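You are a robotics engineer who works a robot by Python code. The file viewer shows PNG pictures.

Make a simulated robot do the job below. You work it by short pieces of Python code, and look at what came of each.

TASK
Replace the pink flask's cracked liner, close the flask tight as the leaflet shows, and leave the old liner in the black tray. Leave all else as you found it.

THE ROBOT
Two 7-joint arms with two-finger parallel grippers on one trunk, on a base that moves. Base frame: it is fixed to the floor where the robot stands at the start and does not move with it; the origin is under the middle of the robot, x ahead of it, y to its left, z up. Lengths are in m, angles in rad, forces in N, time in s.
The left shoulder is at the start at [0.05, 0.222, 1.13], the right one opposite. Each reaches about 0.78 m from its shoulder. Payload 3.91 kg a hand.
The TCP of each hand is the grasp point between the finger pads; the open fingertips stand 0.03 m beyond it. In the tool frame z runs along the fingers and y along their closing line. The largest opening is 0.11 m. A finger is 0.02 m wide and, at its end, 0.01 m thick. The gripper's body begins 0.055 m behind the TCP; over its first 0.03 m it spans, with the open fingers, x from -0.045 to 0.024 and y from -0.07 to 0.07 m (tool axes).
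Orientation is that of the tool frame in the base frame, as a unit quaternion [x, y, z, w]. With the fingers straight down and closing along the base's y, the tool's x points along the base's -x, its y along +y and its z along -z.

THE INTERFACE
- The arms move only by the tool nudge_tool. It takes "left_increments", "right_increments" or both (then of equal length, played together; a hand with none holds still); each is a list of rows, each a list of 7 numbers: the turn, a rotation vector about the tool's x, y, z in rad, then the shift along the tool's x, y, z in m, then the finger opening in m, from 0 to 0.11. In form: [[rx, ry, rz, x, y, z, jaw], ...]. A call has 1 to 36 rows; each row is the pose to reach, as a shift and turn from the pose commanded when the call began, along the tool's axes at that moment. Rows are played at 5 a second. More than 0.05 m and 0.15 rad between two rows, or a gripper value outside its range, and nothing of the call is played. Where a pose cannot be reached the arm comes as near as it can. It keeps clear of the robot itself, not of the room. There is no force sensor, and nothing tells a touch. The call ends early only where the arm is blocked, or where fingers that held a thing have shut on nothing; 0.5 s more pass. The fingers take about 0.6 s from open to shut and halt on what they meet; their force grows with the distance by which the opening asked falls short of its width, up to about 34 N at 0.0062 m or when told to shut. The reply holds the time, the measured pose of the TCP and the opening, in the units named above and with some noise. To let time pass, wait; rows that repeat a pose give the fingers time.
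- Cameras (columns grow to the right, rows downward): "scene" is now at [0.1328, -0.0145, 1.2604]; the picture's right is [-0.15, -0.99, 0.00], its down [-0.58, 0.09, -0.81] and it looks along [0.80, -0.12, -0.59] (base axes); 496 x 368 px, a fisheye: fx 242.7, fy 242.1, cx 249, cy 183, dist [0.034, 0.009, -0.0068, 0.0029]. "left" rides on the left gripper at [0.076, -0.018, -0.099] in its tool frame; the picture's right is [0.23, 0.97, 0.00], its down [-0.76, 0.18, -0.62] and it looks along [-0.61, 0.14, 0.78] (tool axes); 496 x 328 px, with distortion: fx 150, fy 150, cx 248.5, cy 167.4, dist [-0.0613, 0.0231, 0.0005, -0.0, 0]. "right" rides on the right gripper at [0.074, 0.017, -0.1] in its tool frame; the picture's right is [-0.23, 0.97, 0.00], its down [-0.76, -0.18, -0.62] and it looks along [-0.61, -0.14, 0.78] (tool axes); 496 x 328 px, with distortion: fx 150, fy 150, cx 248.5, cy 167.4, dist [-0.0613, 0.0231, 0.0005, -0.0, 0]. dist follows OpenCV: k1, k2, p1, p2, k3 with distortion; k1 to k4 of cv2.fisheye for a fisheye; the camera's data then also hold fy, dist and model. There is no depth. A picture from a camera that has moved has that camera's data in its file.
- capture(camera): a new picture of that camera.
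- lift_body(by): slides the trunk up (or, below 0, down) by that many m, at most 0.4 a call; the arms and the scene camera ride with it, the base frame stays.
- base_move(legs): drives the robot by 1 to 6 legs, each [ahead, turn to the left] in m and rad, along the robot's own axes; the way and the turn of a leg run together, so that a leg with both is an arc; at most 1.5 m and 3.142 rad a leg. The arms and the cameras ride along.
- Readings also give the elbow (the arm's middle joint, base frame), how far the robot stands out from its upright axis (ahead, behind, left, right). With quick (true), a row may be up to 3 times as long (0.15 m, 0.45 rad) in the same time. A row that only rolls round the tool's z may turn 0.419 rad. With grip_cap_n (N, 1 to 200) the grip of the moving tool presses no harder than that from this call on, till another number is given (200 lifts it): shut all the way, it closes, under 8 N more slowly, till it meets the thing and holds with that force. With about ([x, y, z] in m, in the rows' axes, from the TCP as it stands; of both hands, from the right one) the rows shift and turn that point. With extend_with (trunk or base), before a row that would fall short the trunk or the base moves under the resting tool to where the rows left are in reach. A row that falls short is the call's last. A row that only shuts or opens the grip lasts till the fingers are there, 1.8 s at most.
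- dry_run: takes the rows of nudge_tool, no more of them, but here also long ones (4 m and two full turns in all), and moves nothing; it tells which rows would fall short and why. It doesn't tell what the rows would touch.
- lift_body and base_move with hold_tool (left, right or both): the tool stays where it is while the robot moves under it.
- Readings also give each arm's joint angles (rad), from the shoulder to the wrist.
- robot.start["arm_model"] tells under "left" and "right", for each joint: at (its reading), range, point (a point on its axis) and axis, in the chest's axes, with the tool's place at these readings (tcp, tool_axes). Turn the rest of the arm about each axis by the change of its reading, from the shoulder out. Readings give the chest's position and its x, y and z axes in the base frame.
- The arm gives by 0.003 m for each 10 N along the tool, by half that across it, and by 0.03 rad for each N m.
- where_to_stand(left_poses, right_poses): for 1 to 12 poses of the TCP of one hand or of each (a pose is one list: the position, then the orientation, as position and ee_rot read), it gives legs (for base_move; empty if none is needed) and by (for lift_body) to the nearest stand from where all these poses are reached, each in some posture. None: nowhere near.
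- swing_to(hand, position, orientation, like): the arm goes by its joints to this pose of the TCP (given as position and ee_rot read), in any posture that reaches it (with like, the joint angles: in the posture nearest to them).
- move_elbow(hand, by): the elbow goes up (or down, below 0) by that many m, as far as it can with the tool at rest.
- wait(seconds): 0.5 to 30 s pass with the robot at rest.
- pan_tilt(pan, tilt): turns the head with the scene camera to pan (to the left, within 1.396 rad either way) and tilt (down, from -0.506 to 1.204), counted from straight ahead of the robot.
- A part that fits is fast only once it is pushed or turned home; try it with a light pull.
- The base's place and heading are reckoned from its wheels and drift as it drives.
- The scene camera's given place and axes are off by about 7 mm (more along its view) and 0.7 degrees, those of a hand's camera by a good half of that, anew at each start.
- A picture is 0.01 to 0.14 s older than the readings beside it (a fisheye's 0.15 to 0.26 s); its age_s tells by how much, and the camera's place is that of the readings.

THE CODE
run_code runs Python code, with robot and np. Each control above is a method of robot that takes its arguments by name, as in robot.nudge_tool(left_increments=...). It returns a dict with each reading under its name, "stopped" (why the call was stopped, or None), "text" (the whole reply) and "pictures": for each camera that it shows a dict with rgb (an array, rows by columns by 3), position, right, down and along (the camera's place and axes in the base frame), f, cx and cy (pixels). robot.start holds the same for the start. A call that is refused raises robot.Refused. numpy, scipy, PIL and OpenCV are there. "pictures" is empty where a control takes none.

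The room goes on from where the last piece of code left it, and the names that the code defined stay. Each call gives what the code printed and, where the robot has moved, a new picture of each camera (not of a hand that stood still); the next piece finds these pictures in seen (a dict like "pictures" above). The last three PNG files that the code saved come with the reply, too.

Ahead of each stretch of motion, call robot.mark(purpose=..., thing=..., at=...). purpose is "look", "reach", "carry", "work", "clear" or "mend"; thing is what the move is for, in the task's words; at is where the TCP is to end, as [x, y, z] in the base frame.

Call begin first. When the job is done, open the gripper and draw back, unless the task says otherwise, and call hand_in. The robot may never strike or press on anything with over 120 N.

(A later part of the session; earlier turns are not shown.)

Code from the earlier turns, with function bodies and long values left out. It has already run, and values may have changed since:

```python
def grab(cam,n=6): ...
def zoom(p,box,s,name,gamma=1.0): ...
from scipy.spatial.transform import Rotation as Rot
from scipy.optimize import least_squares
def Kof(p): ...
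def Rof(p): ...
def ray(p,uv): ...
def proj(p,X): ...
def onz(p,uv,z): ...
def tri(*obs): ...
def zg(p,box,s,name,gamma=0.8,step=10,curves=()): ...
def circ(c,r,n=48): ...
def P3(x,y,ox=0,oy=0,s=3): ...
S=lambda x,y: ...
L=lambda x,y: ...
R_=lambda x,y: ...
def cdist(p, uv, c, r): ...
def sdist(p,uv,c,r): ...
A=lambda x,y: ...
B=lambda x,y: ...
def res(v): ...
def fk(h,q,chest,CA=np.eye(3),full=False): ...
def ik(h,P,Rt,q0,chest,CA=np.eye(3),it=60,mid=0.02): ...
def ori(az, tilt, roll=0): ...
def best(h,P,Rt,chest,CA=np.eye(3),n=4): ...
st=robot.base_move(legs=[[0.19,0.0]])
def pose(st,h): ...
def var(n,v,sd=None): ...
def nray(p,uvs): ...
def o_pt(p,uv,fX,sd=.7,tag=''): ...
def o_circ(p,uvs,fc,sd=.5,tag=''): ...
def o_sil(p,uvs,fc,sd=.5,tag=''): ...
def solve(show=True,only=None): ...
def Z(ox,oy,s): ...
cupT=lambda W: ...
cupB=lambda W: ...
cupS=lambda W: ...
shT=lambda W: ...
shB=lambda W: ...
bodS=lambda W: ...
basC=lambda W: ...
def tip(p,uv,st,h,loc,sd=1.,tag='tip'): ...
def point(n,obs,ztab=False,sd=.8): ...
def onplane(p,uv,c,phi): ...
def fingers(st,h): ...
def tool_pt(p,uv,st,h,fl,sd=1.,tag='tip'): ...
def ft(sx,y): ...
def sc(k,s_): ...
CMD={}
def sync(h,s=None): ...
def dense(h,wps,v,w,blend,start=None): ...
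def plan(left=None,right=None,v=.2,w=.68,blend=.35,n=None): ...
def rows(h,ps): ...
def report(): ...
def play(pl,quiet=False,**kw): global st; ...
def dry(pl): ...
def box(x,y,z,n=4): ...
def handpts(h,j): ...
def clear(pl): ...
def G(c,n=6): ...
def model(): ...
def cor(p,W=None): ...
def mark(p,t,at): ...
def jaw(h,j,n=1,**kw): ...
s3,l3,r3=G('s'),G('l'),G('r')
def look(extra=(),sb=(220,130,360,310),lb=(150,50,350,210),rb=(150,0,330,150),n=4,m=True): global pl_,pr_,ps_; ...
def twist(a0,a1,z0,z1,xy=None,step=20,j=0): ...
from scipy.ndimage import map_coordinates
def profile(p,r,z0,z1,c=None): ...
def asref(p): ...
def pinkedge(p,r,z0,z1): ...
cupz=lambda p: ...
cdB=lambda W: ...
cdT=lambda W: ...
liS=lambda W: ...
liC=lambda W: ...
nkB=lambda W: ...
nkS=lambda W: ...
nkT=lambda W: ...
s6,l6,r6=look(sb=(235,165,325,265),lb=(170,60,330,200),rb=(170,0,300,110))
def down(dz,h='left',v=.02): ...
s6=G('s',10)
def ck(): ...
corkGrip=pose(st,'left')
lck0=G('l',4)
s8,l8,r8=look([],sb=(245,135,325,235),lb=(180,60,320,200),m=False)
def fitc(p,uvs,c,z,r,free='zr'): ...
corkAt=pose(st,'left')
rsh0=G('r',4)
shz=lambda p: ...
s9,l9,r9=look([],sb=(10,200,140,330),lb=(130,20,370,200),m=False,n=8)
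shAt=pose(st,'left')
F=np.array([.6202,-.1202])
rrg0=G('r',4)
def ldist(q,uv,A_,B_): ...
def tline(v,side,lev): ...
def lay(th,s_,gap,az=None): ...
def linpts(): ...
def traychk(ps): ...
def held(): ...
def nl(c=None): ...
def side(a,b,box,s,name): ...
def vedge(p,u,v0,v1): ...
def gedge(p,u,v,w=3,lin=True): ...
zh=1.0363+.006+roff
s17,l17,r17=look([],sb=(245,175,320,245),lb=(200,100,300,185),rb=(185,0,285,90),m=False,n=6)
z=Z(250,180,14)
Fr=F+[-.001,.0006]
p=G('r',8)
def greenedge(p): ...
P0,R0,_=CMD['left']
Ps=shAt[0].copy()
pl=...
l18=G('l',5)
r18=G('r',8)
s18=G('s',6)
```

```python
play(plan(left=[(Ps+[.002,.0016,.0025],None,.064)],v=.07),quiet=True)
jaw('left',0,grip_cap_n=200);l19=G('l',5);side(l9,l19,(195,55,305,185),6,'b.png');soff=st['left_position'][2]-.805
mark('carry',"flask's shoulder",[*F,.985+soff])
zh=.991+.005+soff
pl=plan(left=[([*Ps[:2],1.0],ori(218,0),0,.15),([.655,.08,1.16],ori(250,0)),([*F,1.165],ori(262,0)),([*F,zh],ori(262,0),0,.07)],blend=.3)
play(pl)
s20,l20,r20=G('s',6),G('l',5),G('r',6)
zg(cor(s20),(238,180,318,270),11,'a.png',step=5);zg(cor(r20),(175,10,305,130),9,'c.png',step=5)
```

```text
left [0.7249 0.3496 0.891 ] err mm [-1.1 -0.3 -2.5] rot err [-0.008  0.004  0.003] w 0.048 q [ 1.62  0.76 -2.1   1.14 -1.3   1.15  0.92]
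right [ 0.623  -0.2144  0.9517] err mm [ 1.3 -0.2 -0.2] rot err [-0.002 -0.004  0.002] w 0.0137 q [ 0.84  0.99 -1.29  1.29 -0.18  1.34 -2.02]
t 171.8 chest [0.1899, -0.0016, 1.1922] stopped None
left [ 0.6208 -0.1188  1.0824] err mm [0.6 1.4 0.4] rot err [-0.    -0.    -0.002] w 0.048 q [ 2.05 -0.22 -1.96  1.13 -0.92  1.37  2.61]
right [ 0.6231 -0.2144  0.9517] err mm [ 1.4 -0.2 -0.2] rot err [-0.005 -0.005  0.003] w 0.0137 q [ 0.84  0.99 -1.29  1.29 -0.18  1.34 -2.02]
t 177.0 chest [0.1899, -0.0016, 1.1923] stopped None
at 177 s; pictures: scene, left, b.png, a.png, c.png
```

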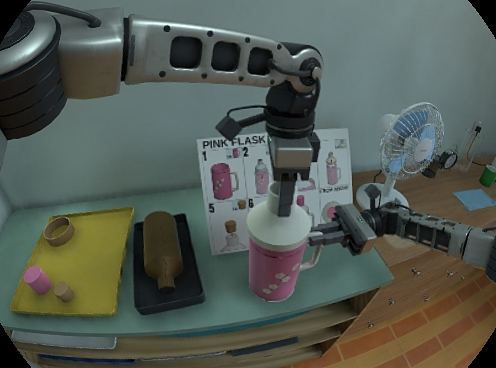

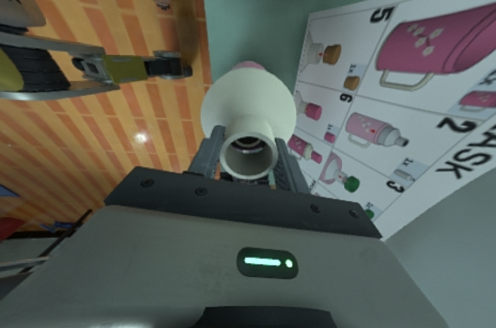

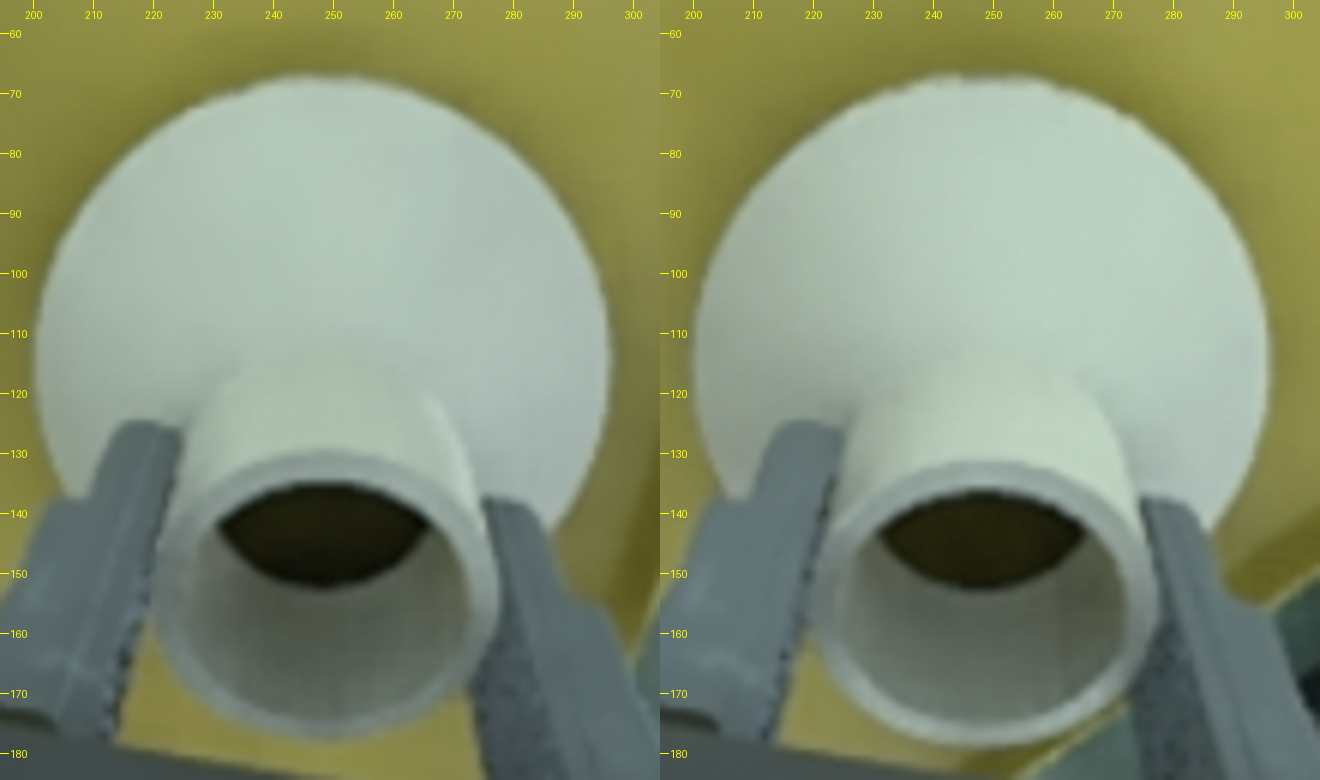

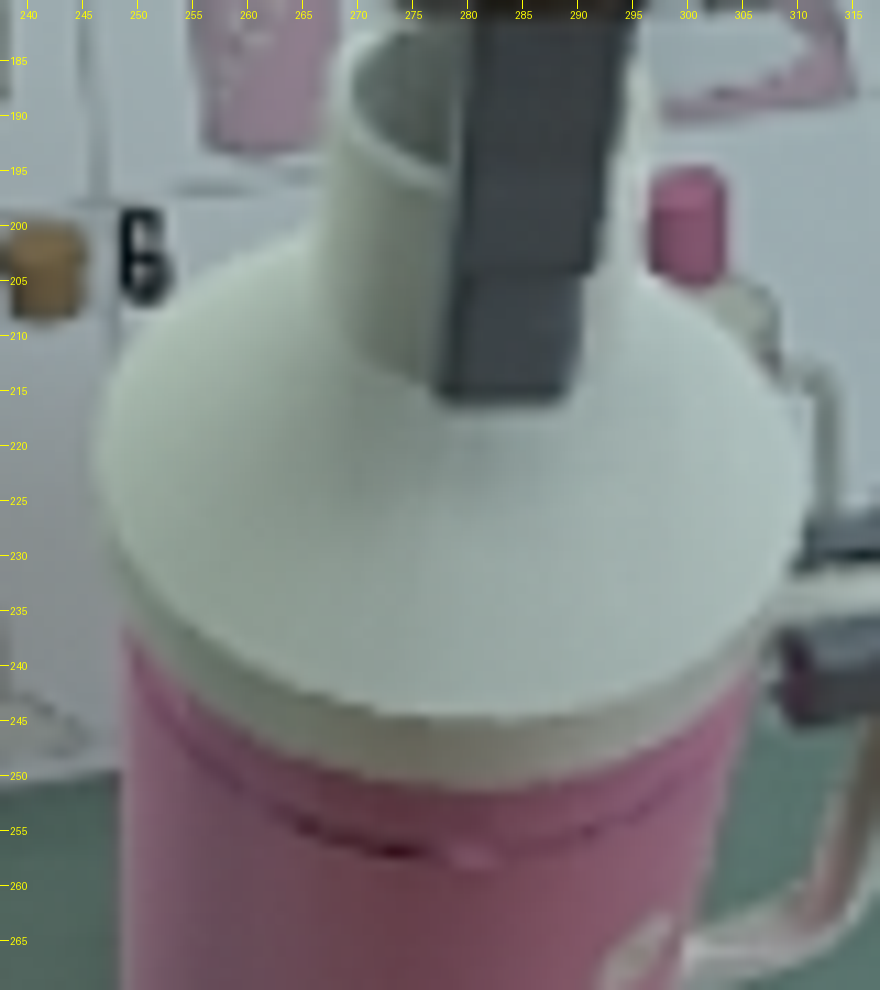

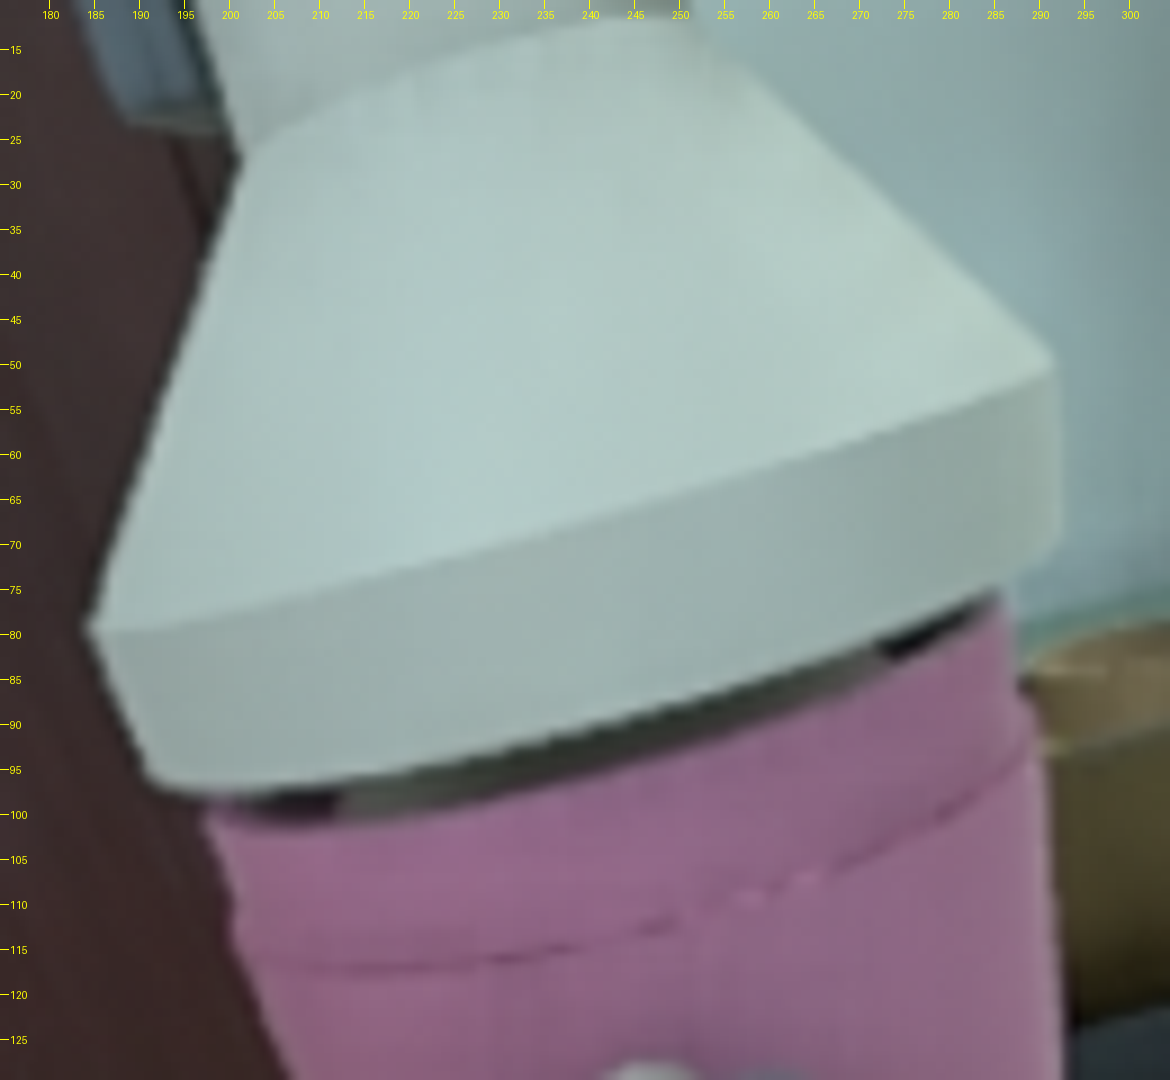

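```python
shz=lambda p:pinkedge(p,.058,.968,.992)
play(plan(left=[([*F,1.068],)],v=.018));p=G('r',4);z0=shz(p);print(z0)
if len(z0) and z0[-1]<.987:
    mark('work',"flask's shoulder",[*F,1.0645])
    play({'left':twist(262,-55,1.068,1.0645,step=19)});p=G('r',4);print(shz(p))
look([],sb=(230,150,350,310),lb=(170,50,330,200));
```

```text
left [ 0.6197 -0.1195  1.0702] err mm [-0.5  0.7  2.2] rot err [-0.004  0.002 -0.003] w 0.0482 q [ 2.03 -0.22 -1.98  1.14 -0.93  1.34  2.62]
right [ 0.6234 -0.2142  0.952 ] err mm [1.7 0.  0.1] rot err [-0.003 -0.001 -0.003] w 0.0137 q [ 0.84  0.99 -1.29  1.29 -0.18  1.33 -2.01]
t 178.5 chest [0.1896, -0.0015, 1.1923] stopped None
[0.9842]
left [ 0.6194 -0.1208  1.0653] err mm [-0.8 -0.6  0.8] rot err [0.005 0.002 0.001] w 0.048 q [ 1.73 -0.17 -1.56  1.14 -1.42  1.62 -2.79]
right [ 0.623  -0.2142  0.9518] err mm [ 1.3  0.  -0.1] rot err [-0.003 -0.005  0.001] w 0.0137 q [ 0.84  0.99 -1.29  1.29 -0.18  1.33 -2.02]
t 182.5 chest [0.1896, -0.0014, 1.1922] stopped None
[0.9808]
at 182 s; pictures: scene, right, left, a.png, b.png, c.png
```

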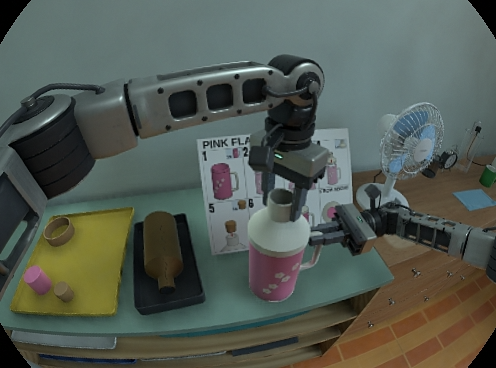

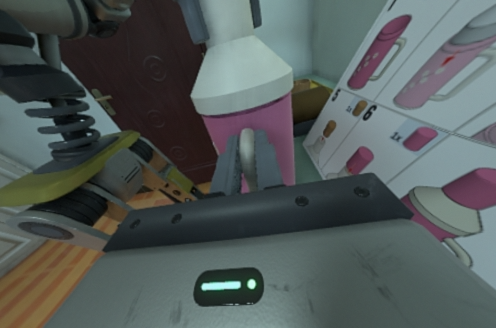

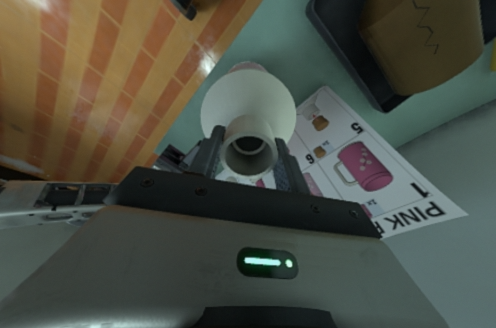

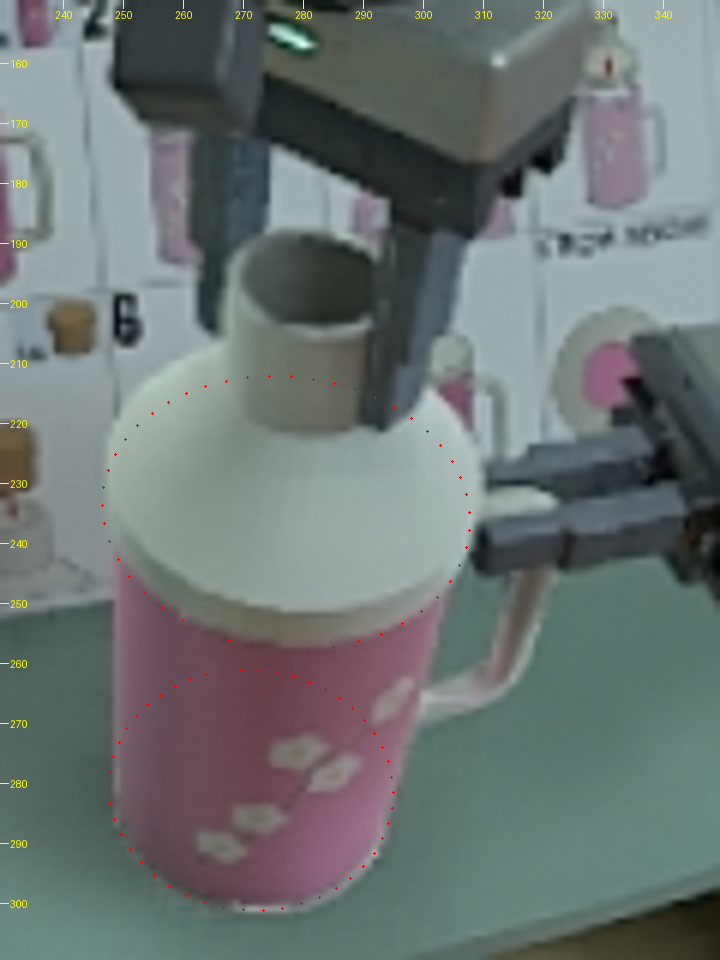

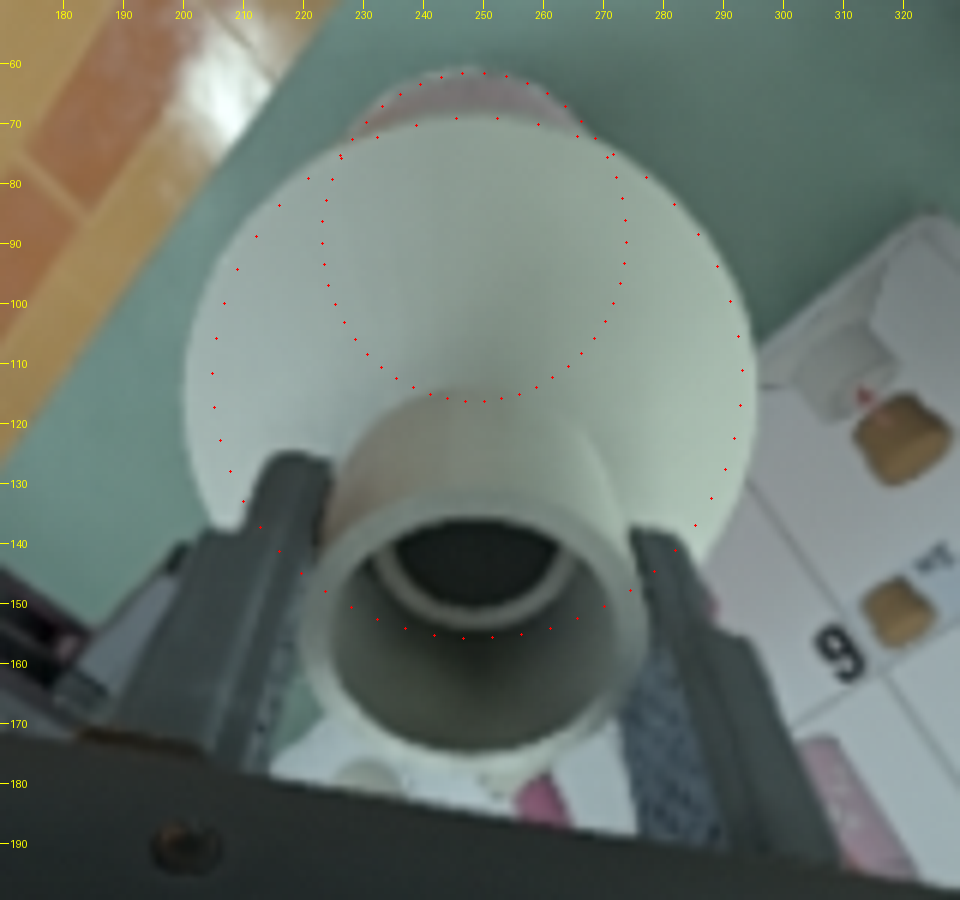

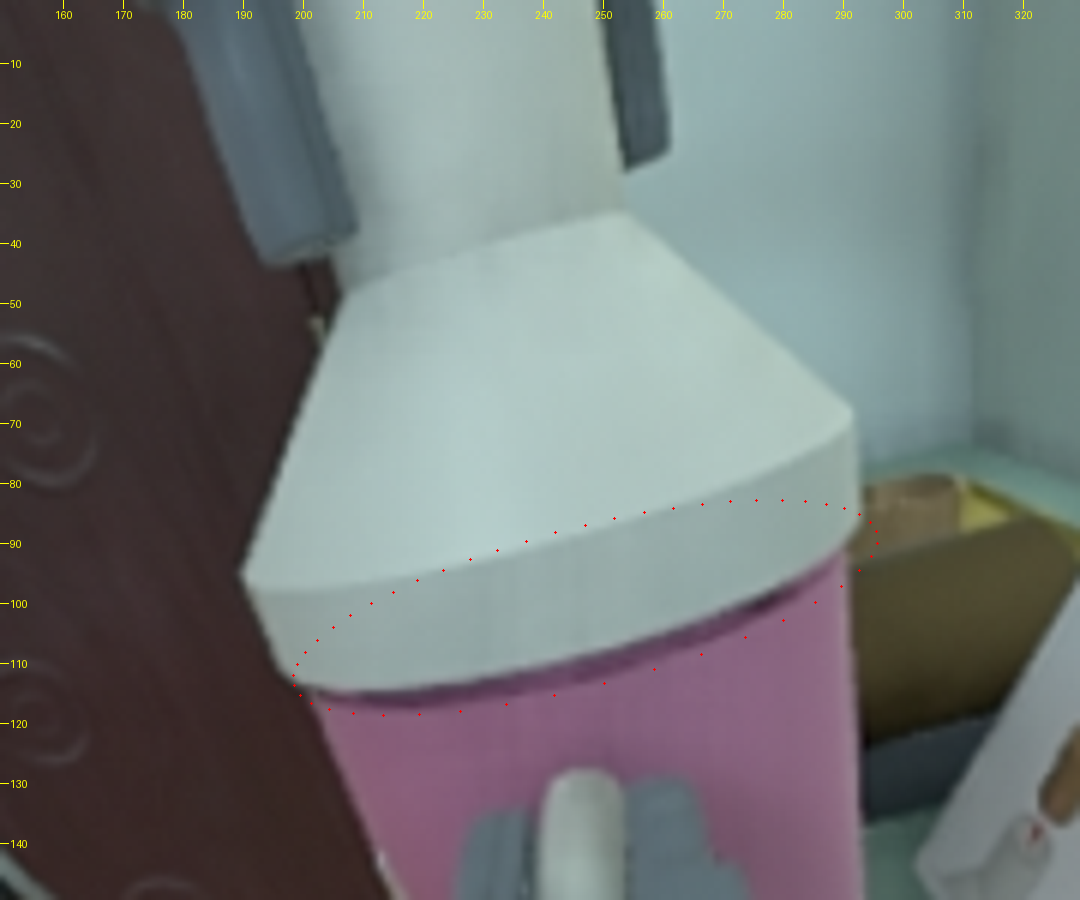

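```python
mark('work',"flask's shoulder",[*F,1.060])
jaw('left',.064,quiet=True)
play({'left':twist(-55,225,1.0645,1.0645,step=22,j=.064)},quiet=True)
jaw('left',0,quiet=True)
play({'left':twist(225,-55,1.0645,1.0612,step=19)});print(shz(G('r',4)))
jaw('left',.064,quiet=True)
play({'left':twist(-55,170,1.0612,1.0618,step=22,j=.064)},quiet=True)
jaw('left',0,quiet=True)
play({'left':twist(170,75,1.0618,1.0606,step=16)});print(shz(G('r',4)))
```

```text
left [ 0.6195 -0.1196  1.0623] err mm [-0.7  0.6  1.1] rot err [0.004 0.003 0.001] w 0.0483 q [ 1.72 -0.16 -1.57  1.14 -1.42  1.62 -2.79]
right [ 0.6218 -0.2141  0.9522] err mm [0.1 0.1 0.3] rot err [-0.001 -0.003 -0.007] w 0.0137 q [ 0.84  0.99 -1.29  1.29 -0.17  1.33 -2.02]
t 190.9 chest [0.1897, -0.001, 1.1923] stopped None
[0.9778]
left [ 0.6194 -0.1199  1.0627] err mm [-0.8  0.3  2.1] rot err [-0.003  0.013 -0.005] w 0.0481 q [ 1.79 -0.17 -1.66  1.13 -1.31  1.55 -0.55]
right [ 0.6215 -0.2129  0.9528] err mm [-0.2  1.3  0.9] rot err [-0.003 -0.003 -0.001] w 0.0137 q [ 0.84  0.99 -1.29  1.29 -0.18  1.33 -2.01]
t 196.9 chest [0.1894, -0.0011, 1.1927] stopped None
[0.9768]
at 197 s; pictures: scene, right, left
```

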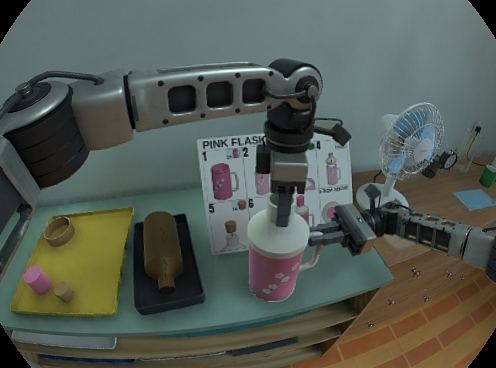

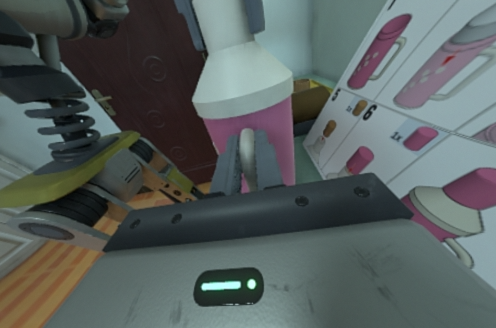

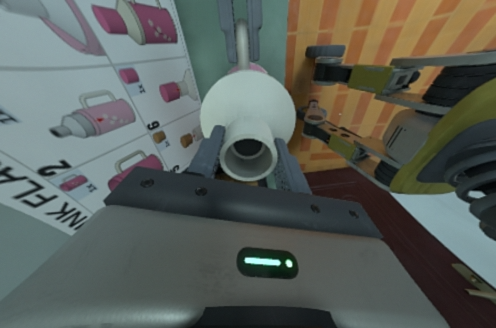

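```python
def torq():
    e=Rot.from_matrix(pose(st,'left')[1]@CMD['left'][1].T).as_rotvec()[2];r=Rot.from_matrix(pose(st,'right')[1]@CMD['right'][1].T).as_rotvec()[2]
    print('left twist %.3f right twist %.3f'%(e,r),'right',st['right_position'],st['right_width'],'left',st['left_position'],st['left_width'],end=' ');return e
a=75
for d in (25,12,12,12):
    play({'left':twist(a,a-d,CMD['left'][0][2],1.0603,step=7)},quiet=True);a-=d;e=torq();print(a,shz(G('r',4)))
    if e>.018:break
look([],sb=(230,150,350,310),lb=(170,50,330,200));side(rsh0,pr_,(185,15,300,175),6,'c.png')
```

```text
left twist 0.012 right twist -0.010 right [0.622, -0.2134, 0.9524] 0.0137 left [0.6193, -0.1195, 1.0623] 0.0481 50 [0.9766]
left twist 0.025 right twist -0.020 right [0.6225, -0.2147, 0.9508] 0.0136 left [0.6221, -0.1201, 1.0614] 0.0481 38 [0.9766]
at 199 s; pictures: scene, right, left, a.png, b.png, c.png
```

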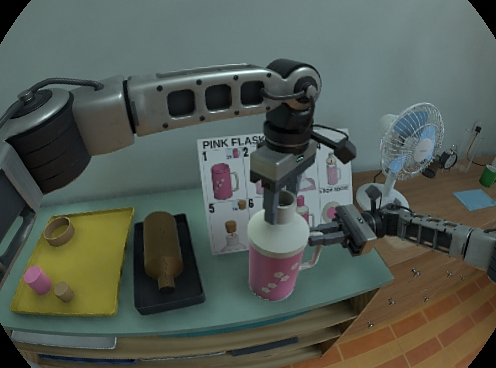

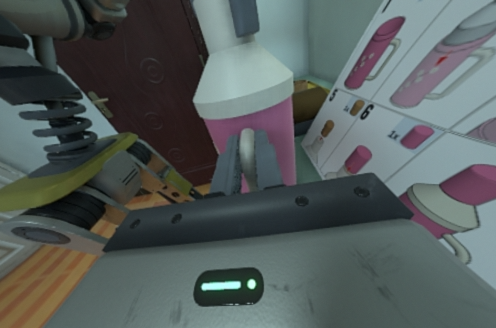

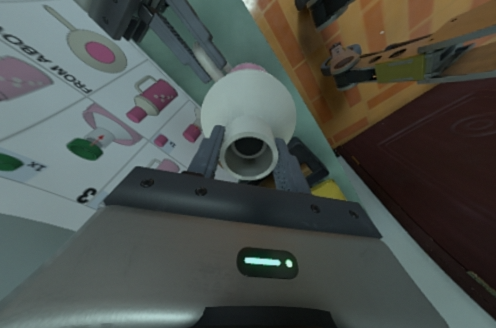

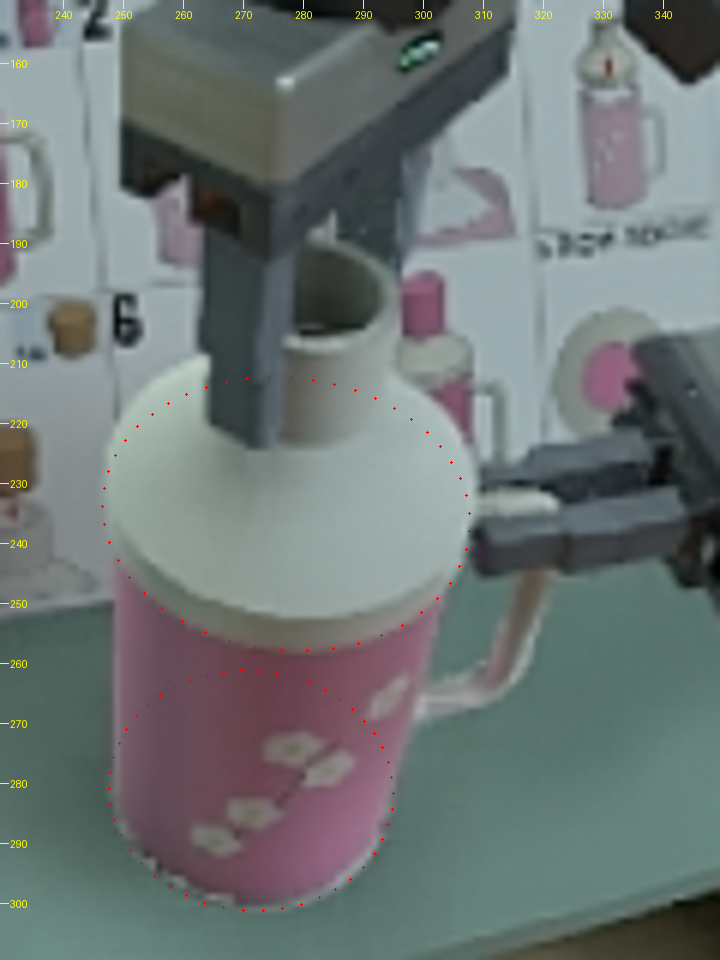

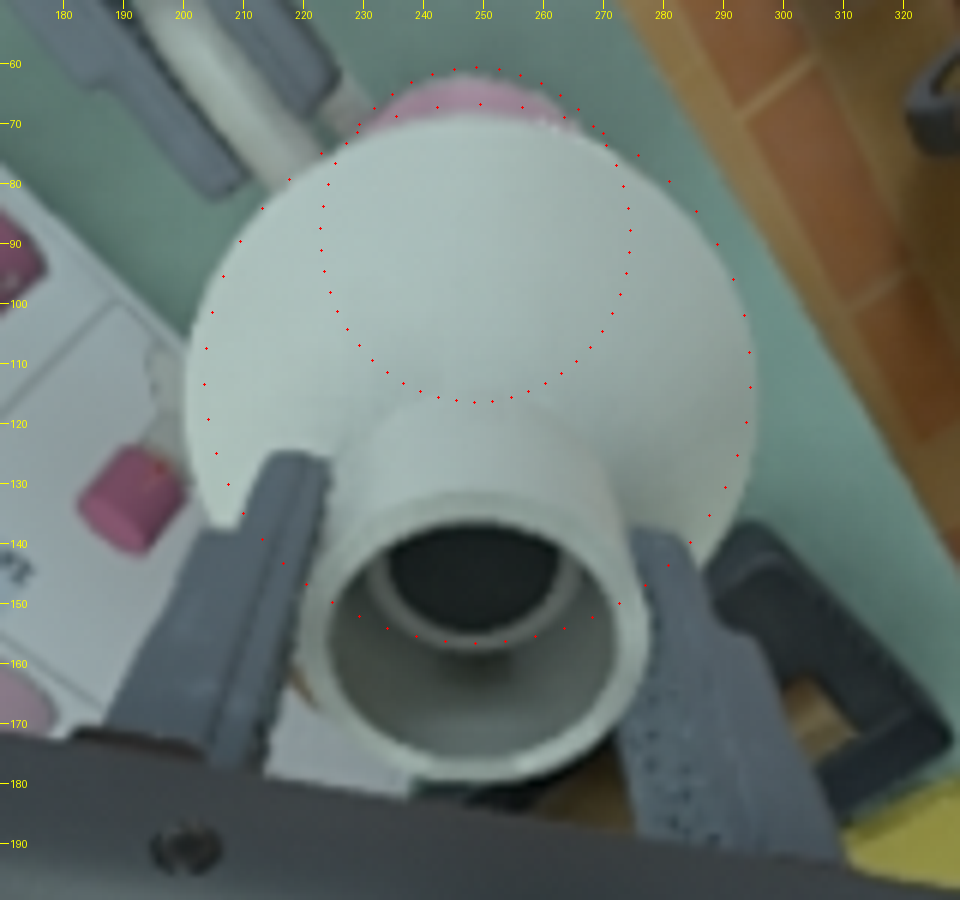

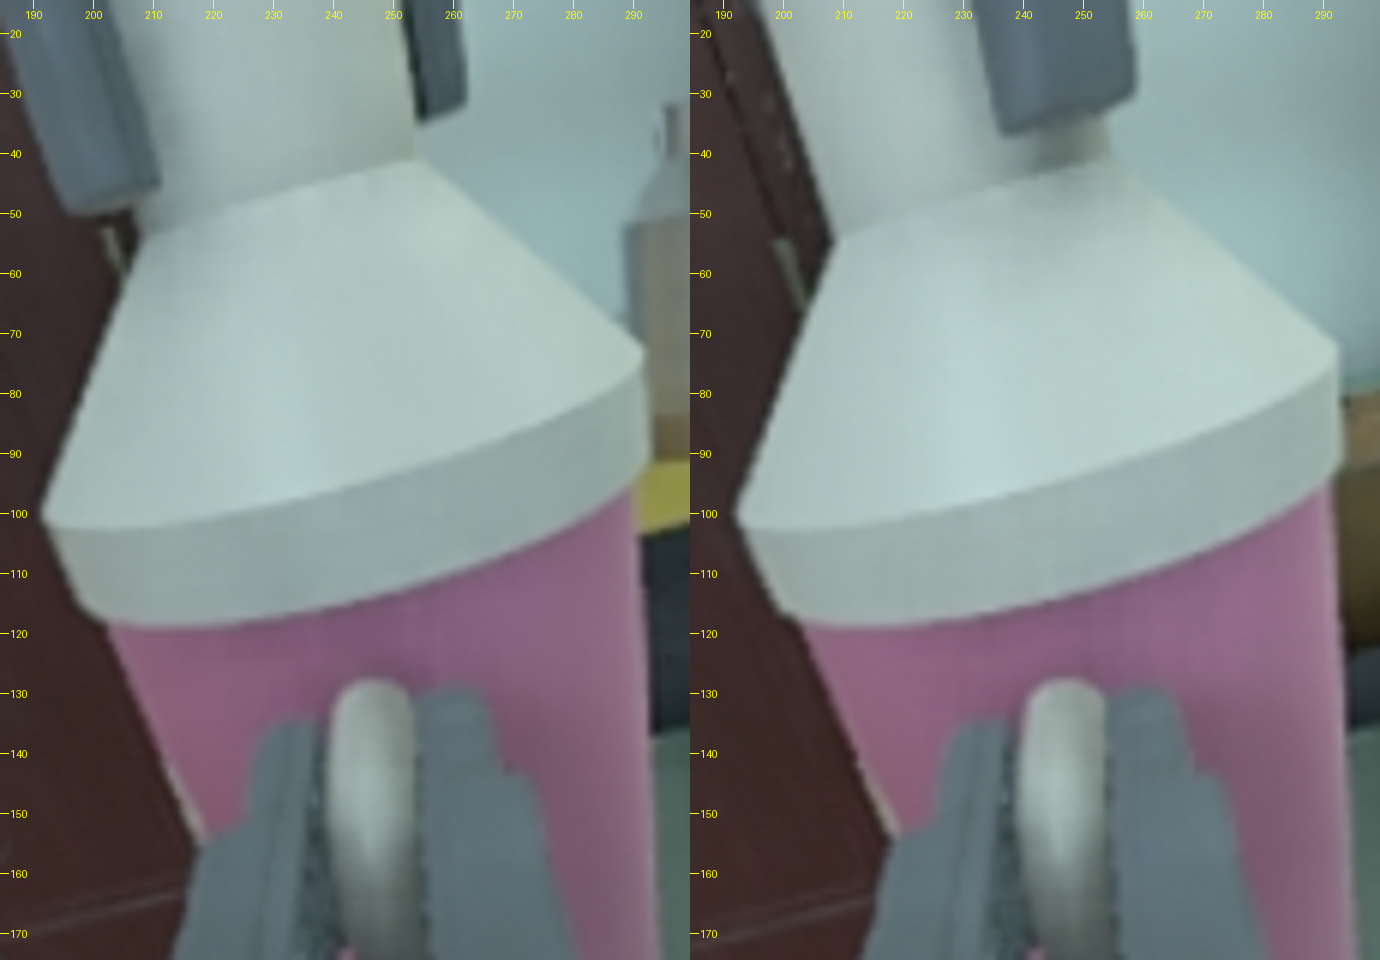

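```python
play({'left':twist(a,a-8,1.0603,1.0603,step=4)},quiet=True);a-=8;e=torq();print(a,shz(G('r',6)))
```

```text
left twist 0.019 right twist -0.017 right [0.6228, -0.2144, 0.9509] 0.0136 left [0.6202, -0.1208, 1.0609] 0.0479 30 [0.9766]
at 200 s; pictures: scene, right, left
```

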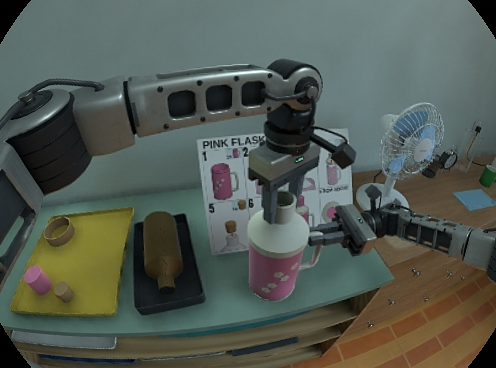

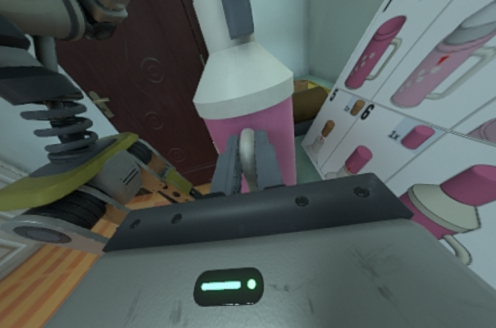

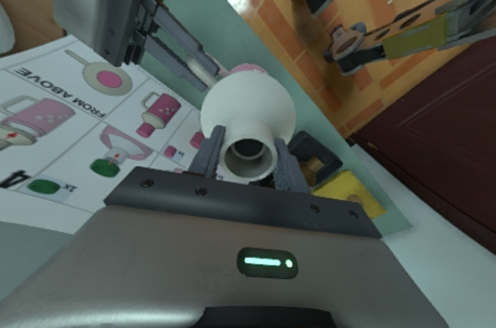

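```python
def shift(ref,p,box,ch=lambda a:a@[.3,.59,.11]):
    from scipy.ndimage import gaussian_filter
    A_=gaussian_filter(ch(ref['rgb']),.8);B_=gaussian_filter(ch(p['rgb']),.8);vv,uu=np.mgrid[box[1]:box[3],box[0]:box[2]];t=A_[vv,uu].ravel()
    f=least_squares(lambda x:np.r_[map_coordinates(B_,[vv+x[1],uu+x[0]],order=3).ravel()*x[2]+x[3]-t,x[0]*3],[0,0,1,0],diff_step=None,x_scale=[1,1,.1,10]);return np.round(f.x[:2],2)
def fine(p): print('skirt',shift(rsh0,p,(212,108,262,123)),'corner',shift(rsh0,p,(186,90,200,116)),'handle',shift(rsh0,p,(240,124,253,134)))
fine(r3);fine(r6);pA=G('r',12);fine(pA)
play({'left':twist(a,a-20,1.0603,1.0601,step=6)},quiet=True);a-=20;e=torq();pB=G('r',12);print(a,shz(pB));fine(pB)
```

```text
skirt [-0.29  0.25] corner [0.82 0.51] handle [0.58 0.04]
skirt [-0.11 -0.02] corner [-0.02 -0.08] handle [-0.02 -0.01]
skirt [-0.52  0.11] corner [0.87 0.4 ] handle [ 0.8  -0.09]
left twist 0.022 right twist -0.019 right [0.623, -0.2144, 0.9509] 0.0136 left [0.6198, -0.1204, 1.0609] 0.048 10 [0.9766]
skirt [-0.22  0.09] corner [1.16 0.34] handle [ 0.94 -0.07]
at 202 s; pictures: scene, right, left
```

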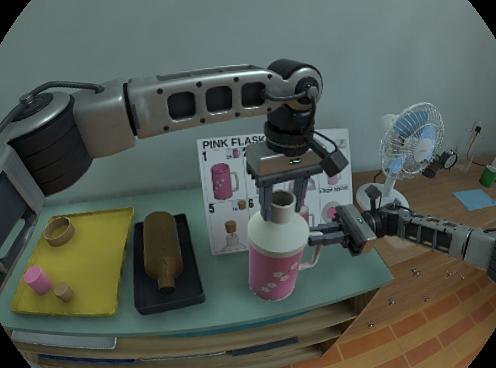

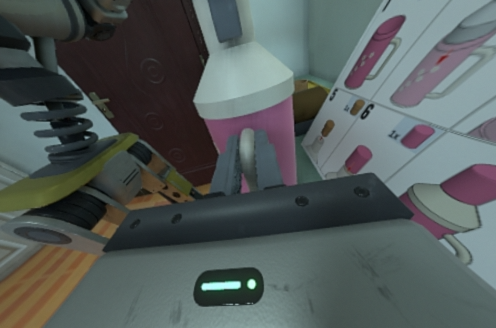

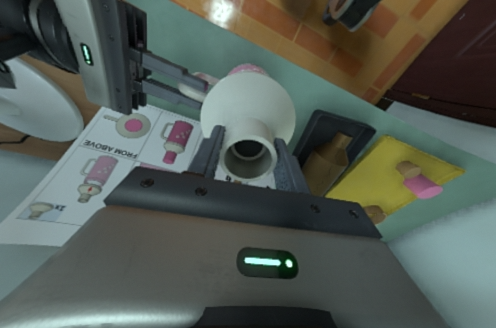

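```python
P0,R0,_=CMD['left']
mark('clear',"flask's shoulder",P0+[0,0,.07])
jaw('left',.068,quiet=True)
Pk=corkAt[0].copy()
mark('reach',"flask's cork",Pk)
pl=plan(left=[(P0+[0,0,.07],ori(12,0),.068,.11),([.612,.11,1.10],ori(45,0),.066),([*Pk[:2],.96],ori(82,0),.064),([*Pk[:2],.892],ori(85,0),.064,.11)],blend=.3)
play(pl)
l21=G('l',5);r21=G('r',10);s21=G('s',6);fine(r21);print(shz(r21))
zg(cor(l21),(200,80,300,180),8,'b.png',step=5,curves=[circ((*Pk[:2],Pk[2]-.014),.0214)])
side(s8,s21,(240,180,330,305),6,'a.png')
```

```text
left [0.6041 0.4096 0.8901] err mm [-0.4 -0.2 -1.9] rot err [-0.007  0.007  0.004] w 0.0653 q [ 1.53  1.26 -1.89  1.66 -1.61  1.22 -1.25]
right [ 0.6231 -0.2142  0.9516] err mm [ 1.4  0.  -0.3] rot err [-0.     0.    -0.004] w 0.0136 q [ 0.84  0.99 -1.29  1.28 -0.17  1.33 -2.01]
t 207.1 chest [0.1896, -0.0019, 1.1933] stopped None
skirt [-0.96  0.21] corner [0.82 0.32] handle [ 0.5  -0.13]
[0.9766]
at 207 s; pictures: scene, left, b.png, a.png
```

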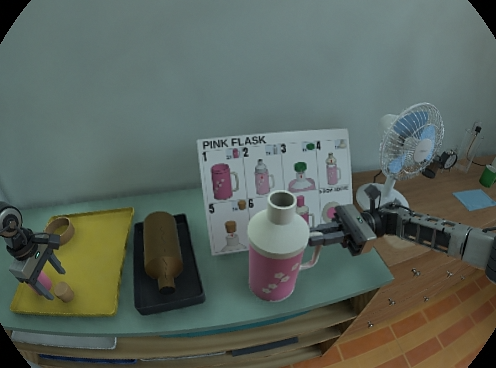

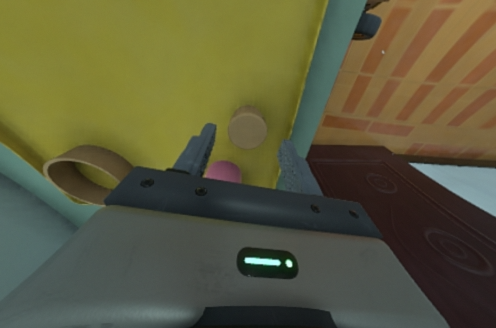

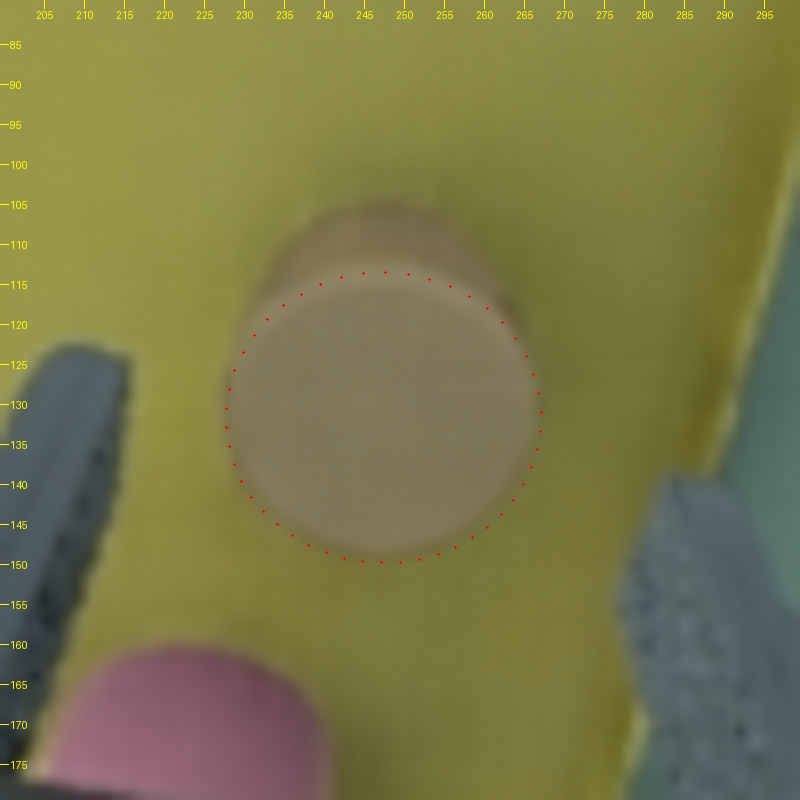

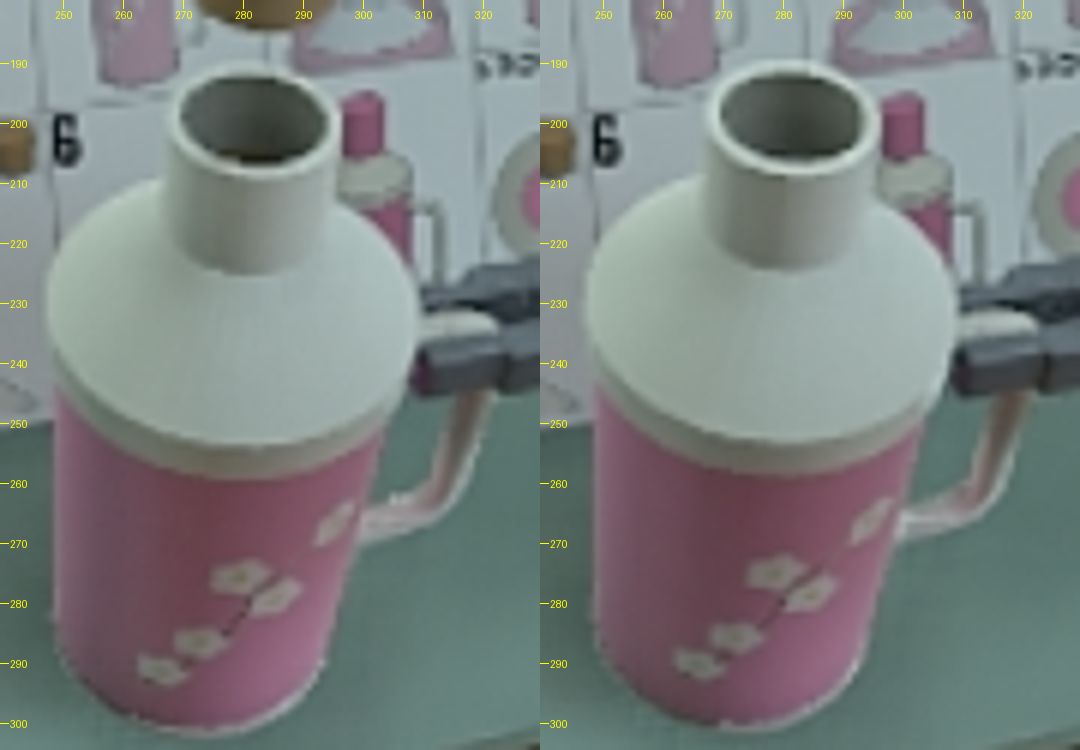

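```python
play(plan(left=[(Pk+[.0005,-.001,.005],None,.058)],v=.06),quiet=True)
jaw('left',0);kup=st['left_position'][2]-Pk[2];print(kup)
F=np.array([.6208,-.1198]);zhome=corkGrip[0][2]+kup
mark('carry',"flask's cork",[*F,zhome])
zh=1.064+.005+.055+kup
pl=plan(left=[([*Pk[:2],.96],ori(87,0),0,.15),([.613,.10,1.15],ori(110,0)),([*F,1.165],ori(128,0)),([*F,zh],ori(130,0),0,.07)],blend=.3)
play(pl)
s22,l22=G('s',8),G('l',6)
zg(cor(s22),(255,160,315,230),14,'a.png',step=5);zg(cor(l22),(210,90,290,175),11,'b.png',step=5)
```

```text
left [0.603  0.408  0.8633] err mm [-2.  -0.8 -0.6] rot err [-0.007  0.007  0.001] w 0.0416 q [ 1.46  1.23 -1.9   1.62 -1.62  1.14 -1.25]
right [ 0.623  -0.2142  0.9516] err mm [ 1.3  0.  -0.3] rot err [ 0.001  0.001 -0.001] w 0.0136 q [ 0.84  0.99 -1.29  1.28 -0.17  1.33 -2.01]
t 209.2 chest [0.1896, -0.002, 1.1933] stopped None
0.0043999999999999595
left [ 0.6212 -0.1171  1.1284] err mm [0.4 2.7 0. ] rot err [-0.005  0.004  0.002] w 0.0416 q [ 1.94 -0.18 -1.65  1.06 -1.18  1.62  0.36]
right [ 0.623  -0.2141  0.9516] err mm [ 1.3  0.1 -0.3] rot err [ 0.002  0.002 -0.   ] w 0.0136 q [ 0.84  0.99 -1.29  1.29 -0.17  1.33 -2.01]
t 214.0 chest [0.1896, -0.0015, 1.1924] stopped None
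at 214 s; pictures: scene, left, a.png, b.png
```

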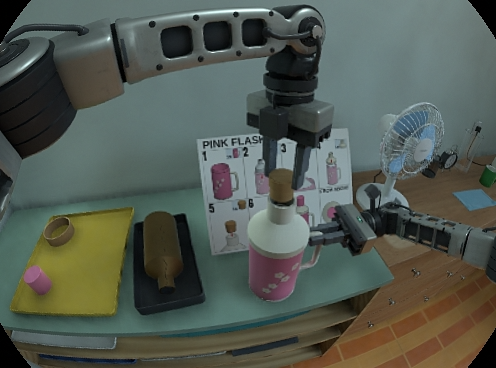

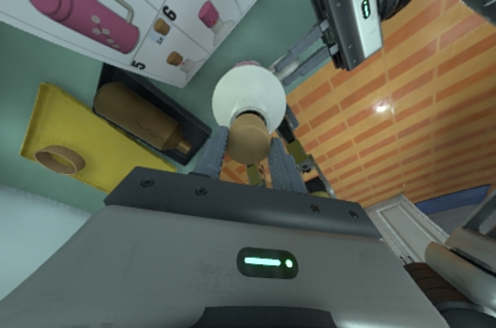

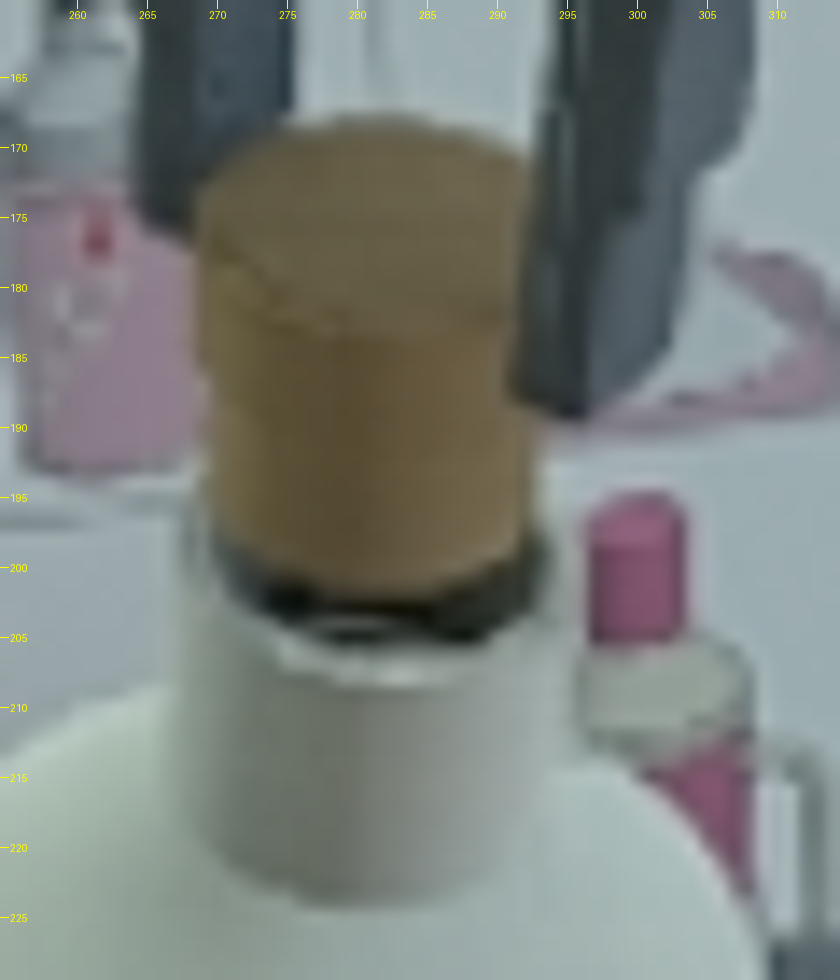

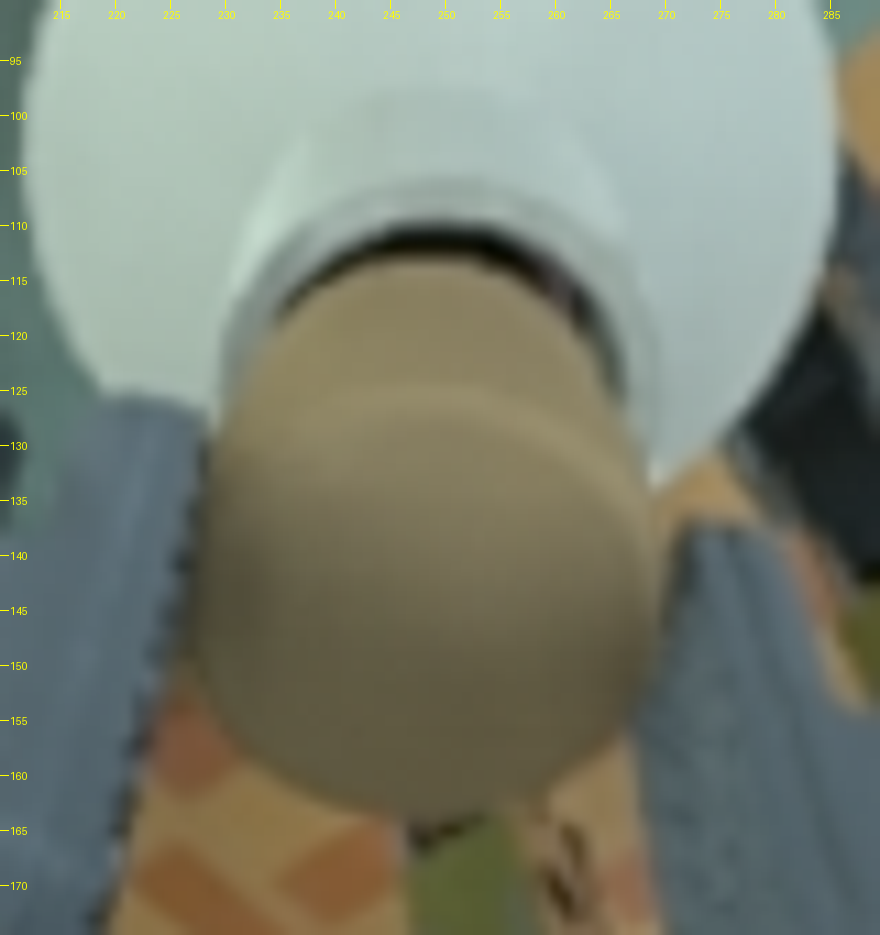

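```python
zl_=Z(210,90,11);zs_=Z(255,160,14);Lq,Sq=cor(l22),cor(s22)
def joint(lp,sp,x0):
    f=least_squares(lambda v:[cdist(Lq,u,v[:3],v[3]) for u in lp]+[cdist(Sq,u,v[:3],v[3]) for u in sp],x0,x_scale=.005);return f.x,np.round(f.fun,1)
print('mouth',joint(zl_((440,219),(278,305),(626,350),(570,265)),zs_((212,540),(552,555),(380,645),(510,620)),[*F,1.064,.0205]))
print('cork ',joint(zl_((430,254),(300,303),(570,320)),zs_((375,598),(270,567),(480,570),(535,505),(212,490)),[*F,1.069,.0197]))
```

```text
mouth (array([ 0.6202, -0.1198,  1.0644,  0.0202]), array([-0.2,  0.6, -0.3, -0.4, -0.6,  0.6, -0.1,  0.6]))
cork  (array([ 0.6209, -0.1186,  1.0706,  0.0188]), array([-0.1,  0.4, -0.6,  0.3, -0.1, -0. ,  0.7, -0.4]))
at 214 s; pictures: none, as the robot has not moved
```

```python
Fk=F+[-.0006,-.0009]
play(plan(left=[([*Fk,zh-.003],),([*Fk,zh-.014],)],v=.018,blend=.1))
if st['left_position'][2]-CMD['left'][0][2]<.003:
    mark('work',"flask's cork",[*Fk,zhome])
    play(plan(left=[([*Fk,zhome-.006],)],v=.02))
print(zhome)
s23,l23=G('s',8),G('l',6)
side(s6,s23,(255,170,315,230),11,'a.png');side(lck0,l23,(200,60,300,175),7,'b.png')
```

```text
left [ 0.6217 -0.1199  1.1153] err mm [1.5 0.8 0.9] rot err [-0.005  0.003  0.002] w 0.0416 q [ 1.92 -0.18 -1.66  1.08 -1.19  1.6   0.38]
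right [ 0.6231 -0.2141  0.9516] err mm [ 1.4  0.1 -0.3] rot err [-0.     0.002 -0.002] w 0.0136 q [ 0.84  0.99 -1.29  1.29 -0.17  1.33 -2.01]
t 215.6 chest [0.1896, -0.0015, 1.1924] stopped None
left [ 0.6202 -0.121   1.1002] err mm [ 0.  -0.3  5.7] rot err [-0.007 -0.006  0.002] w 0.0416 q [ 1.9  -0.18 -1.68  1.11 -1.21  1.56  0.39]
right [ 0.6229 -0.214   0.9517] err mm [ 1.2  0.2 -0.2] rot err [-0.     0.002 -0.002] w 0.0136 q [ 0.84  0.99 -1.29  1.29 -0.17  1.33 -2.01]
t 217.2 chest [0.1892, -0.0015, 1.1926] stopped None
1.1005
at 217 s; pictures: scene, right, left, a.png, b.png
```

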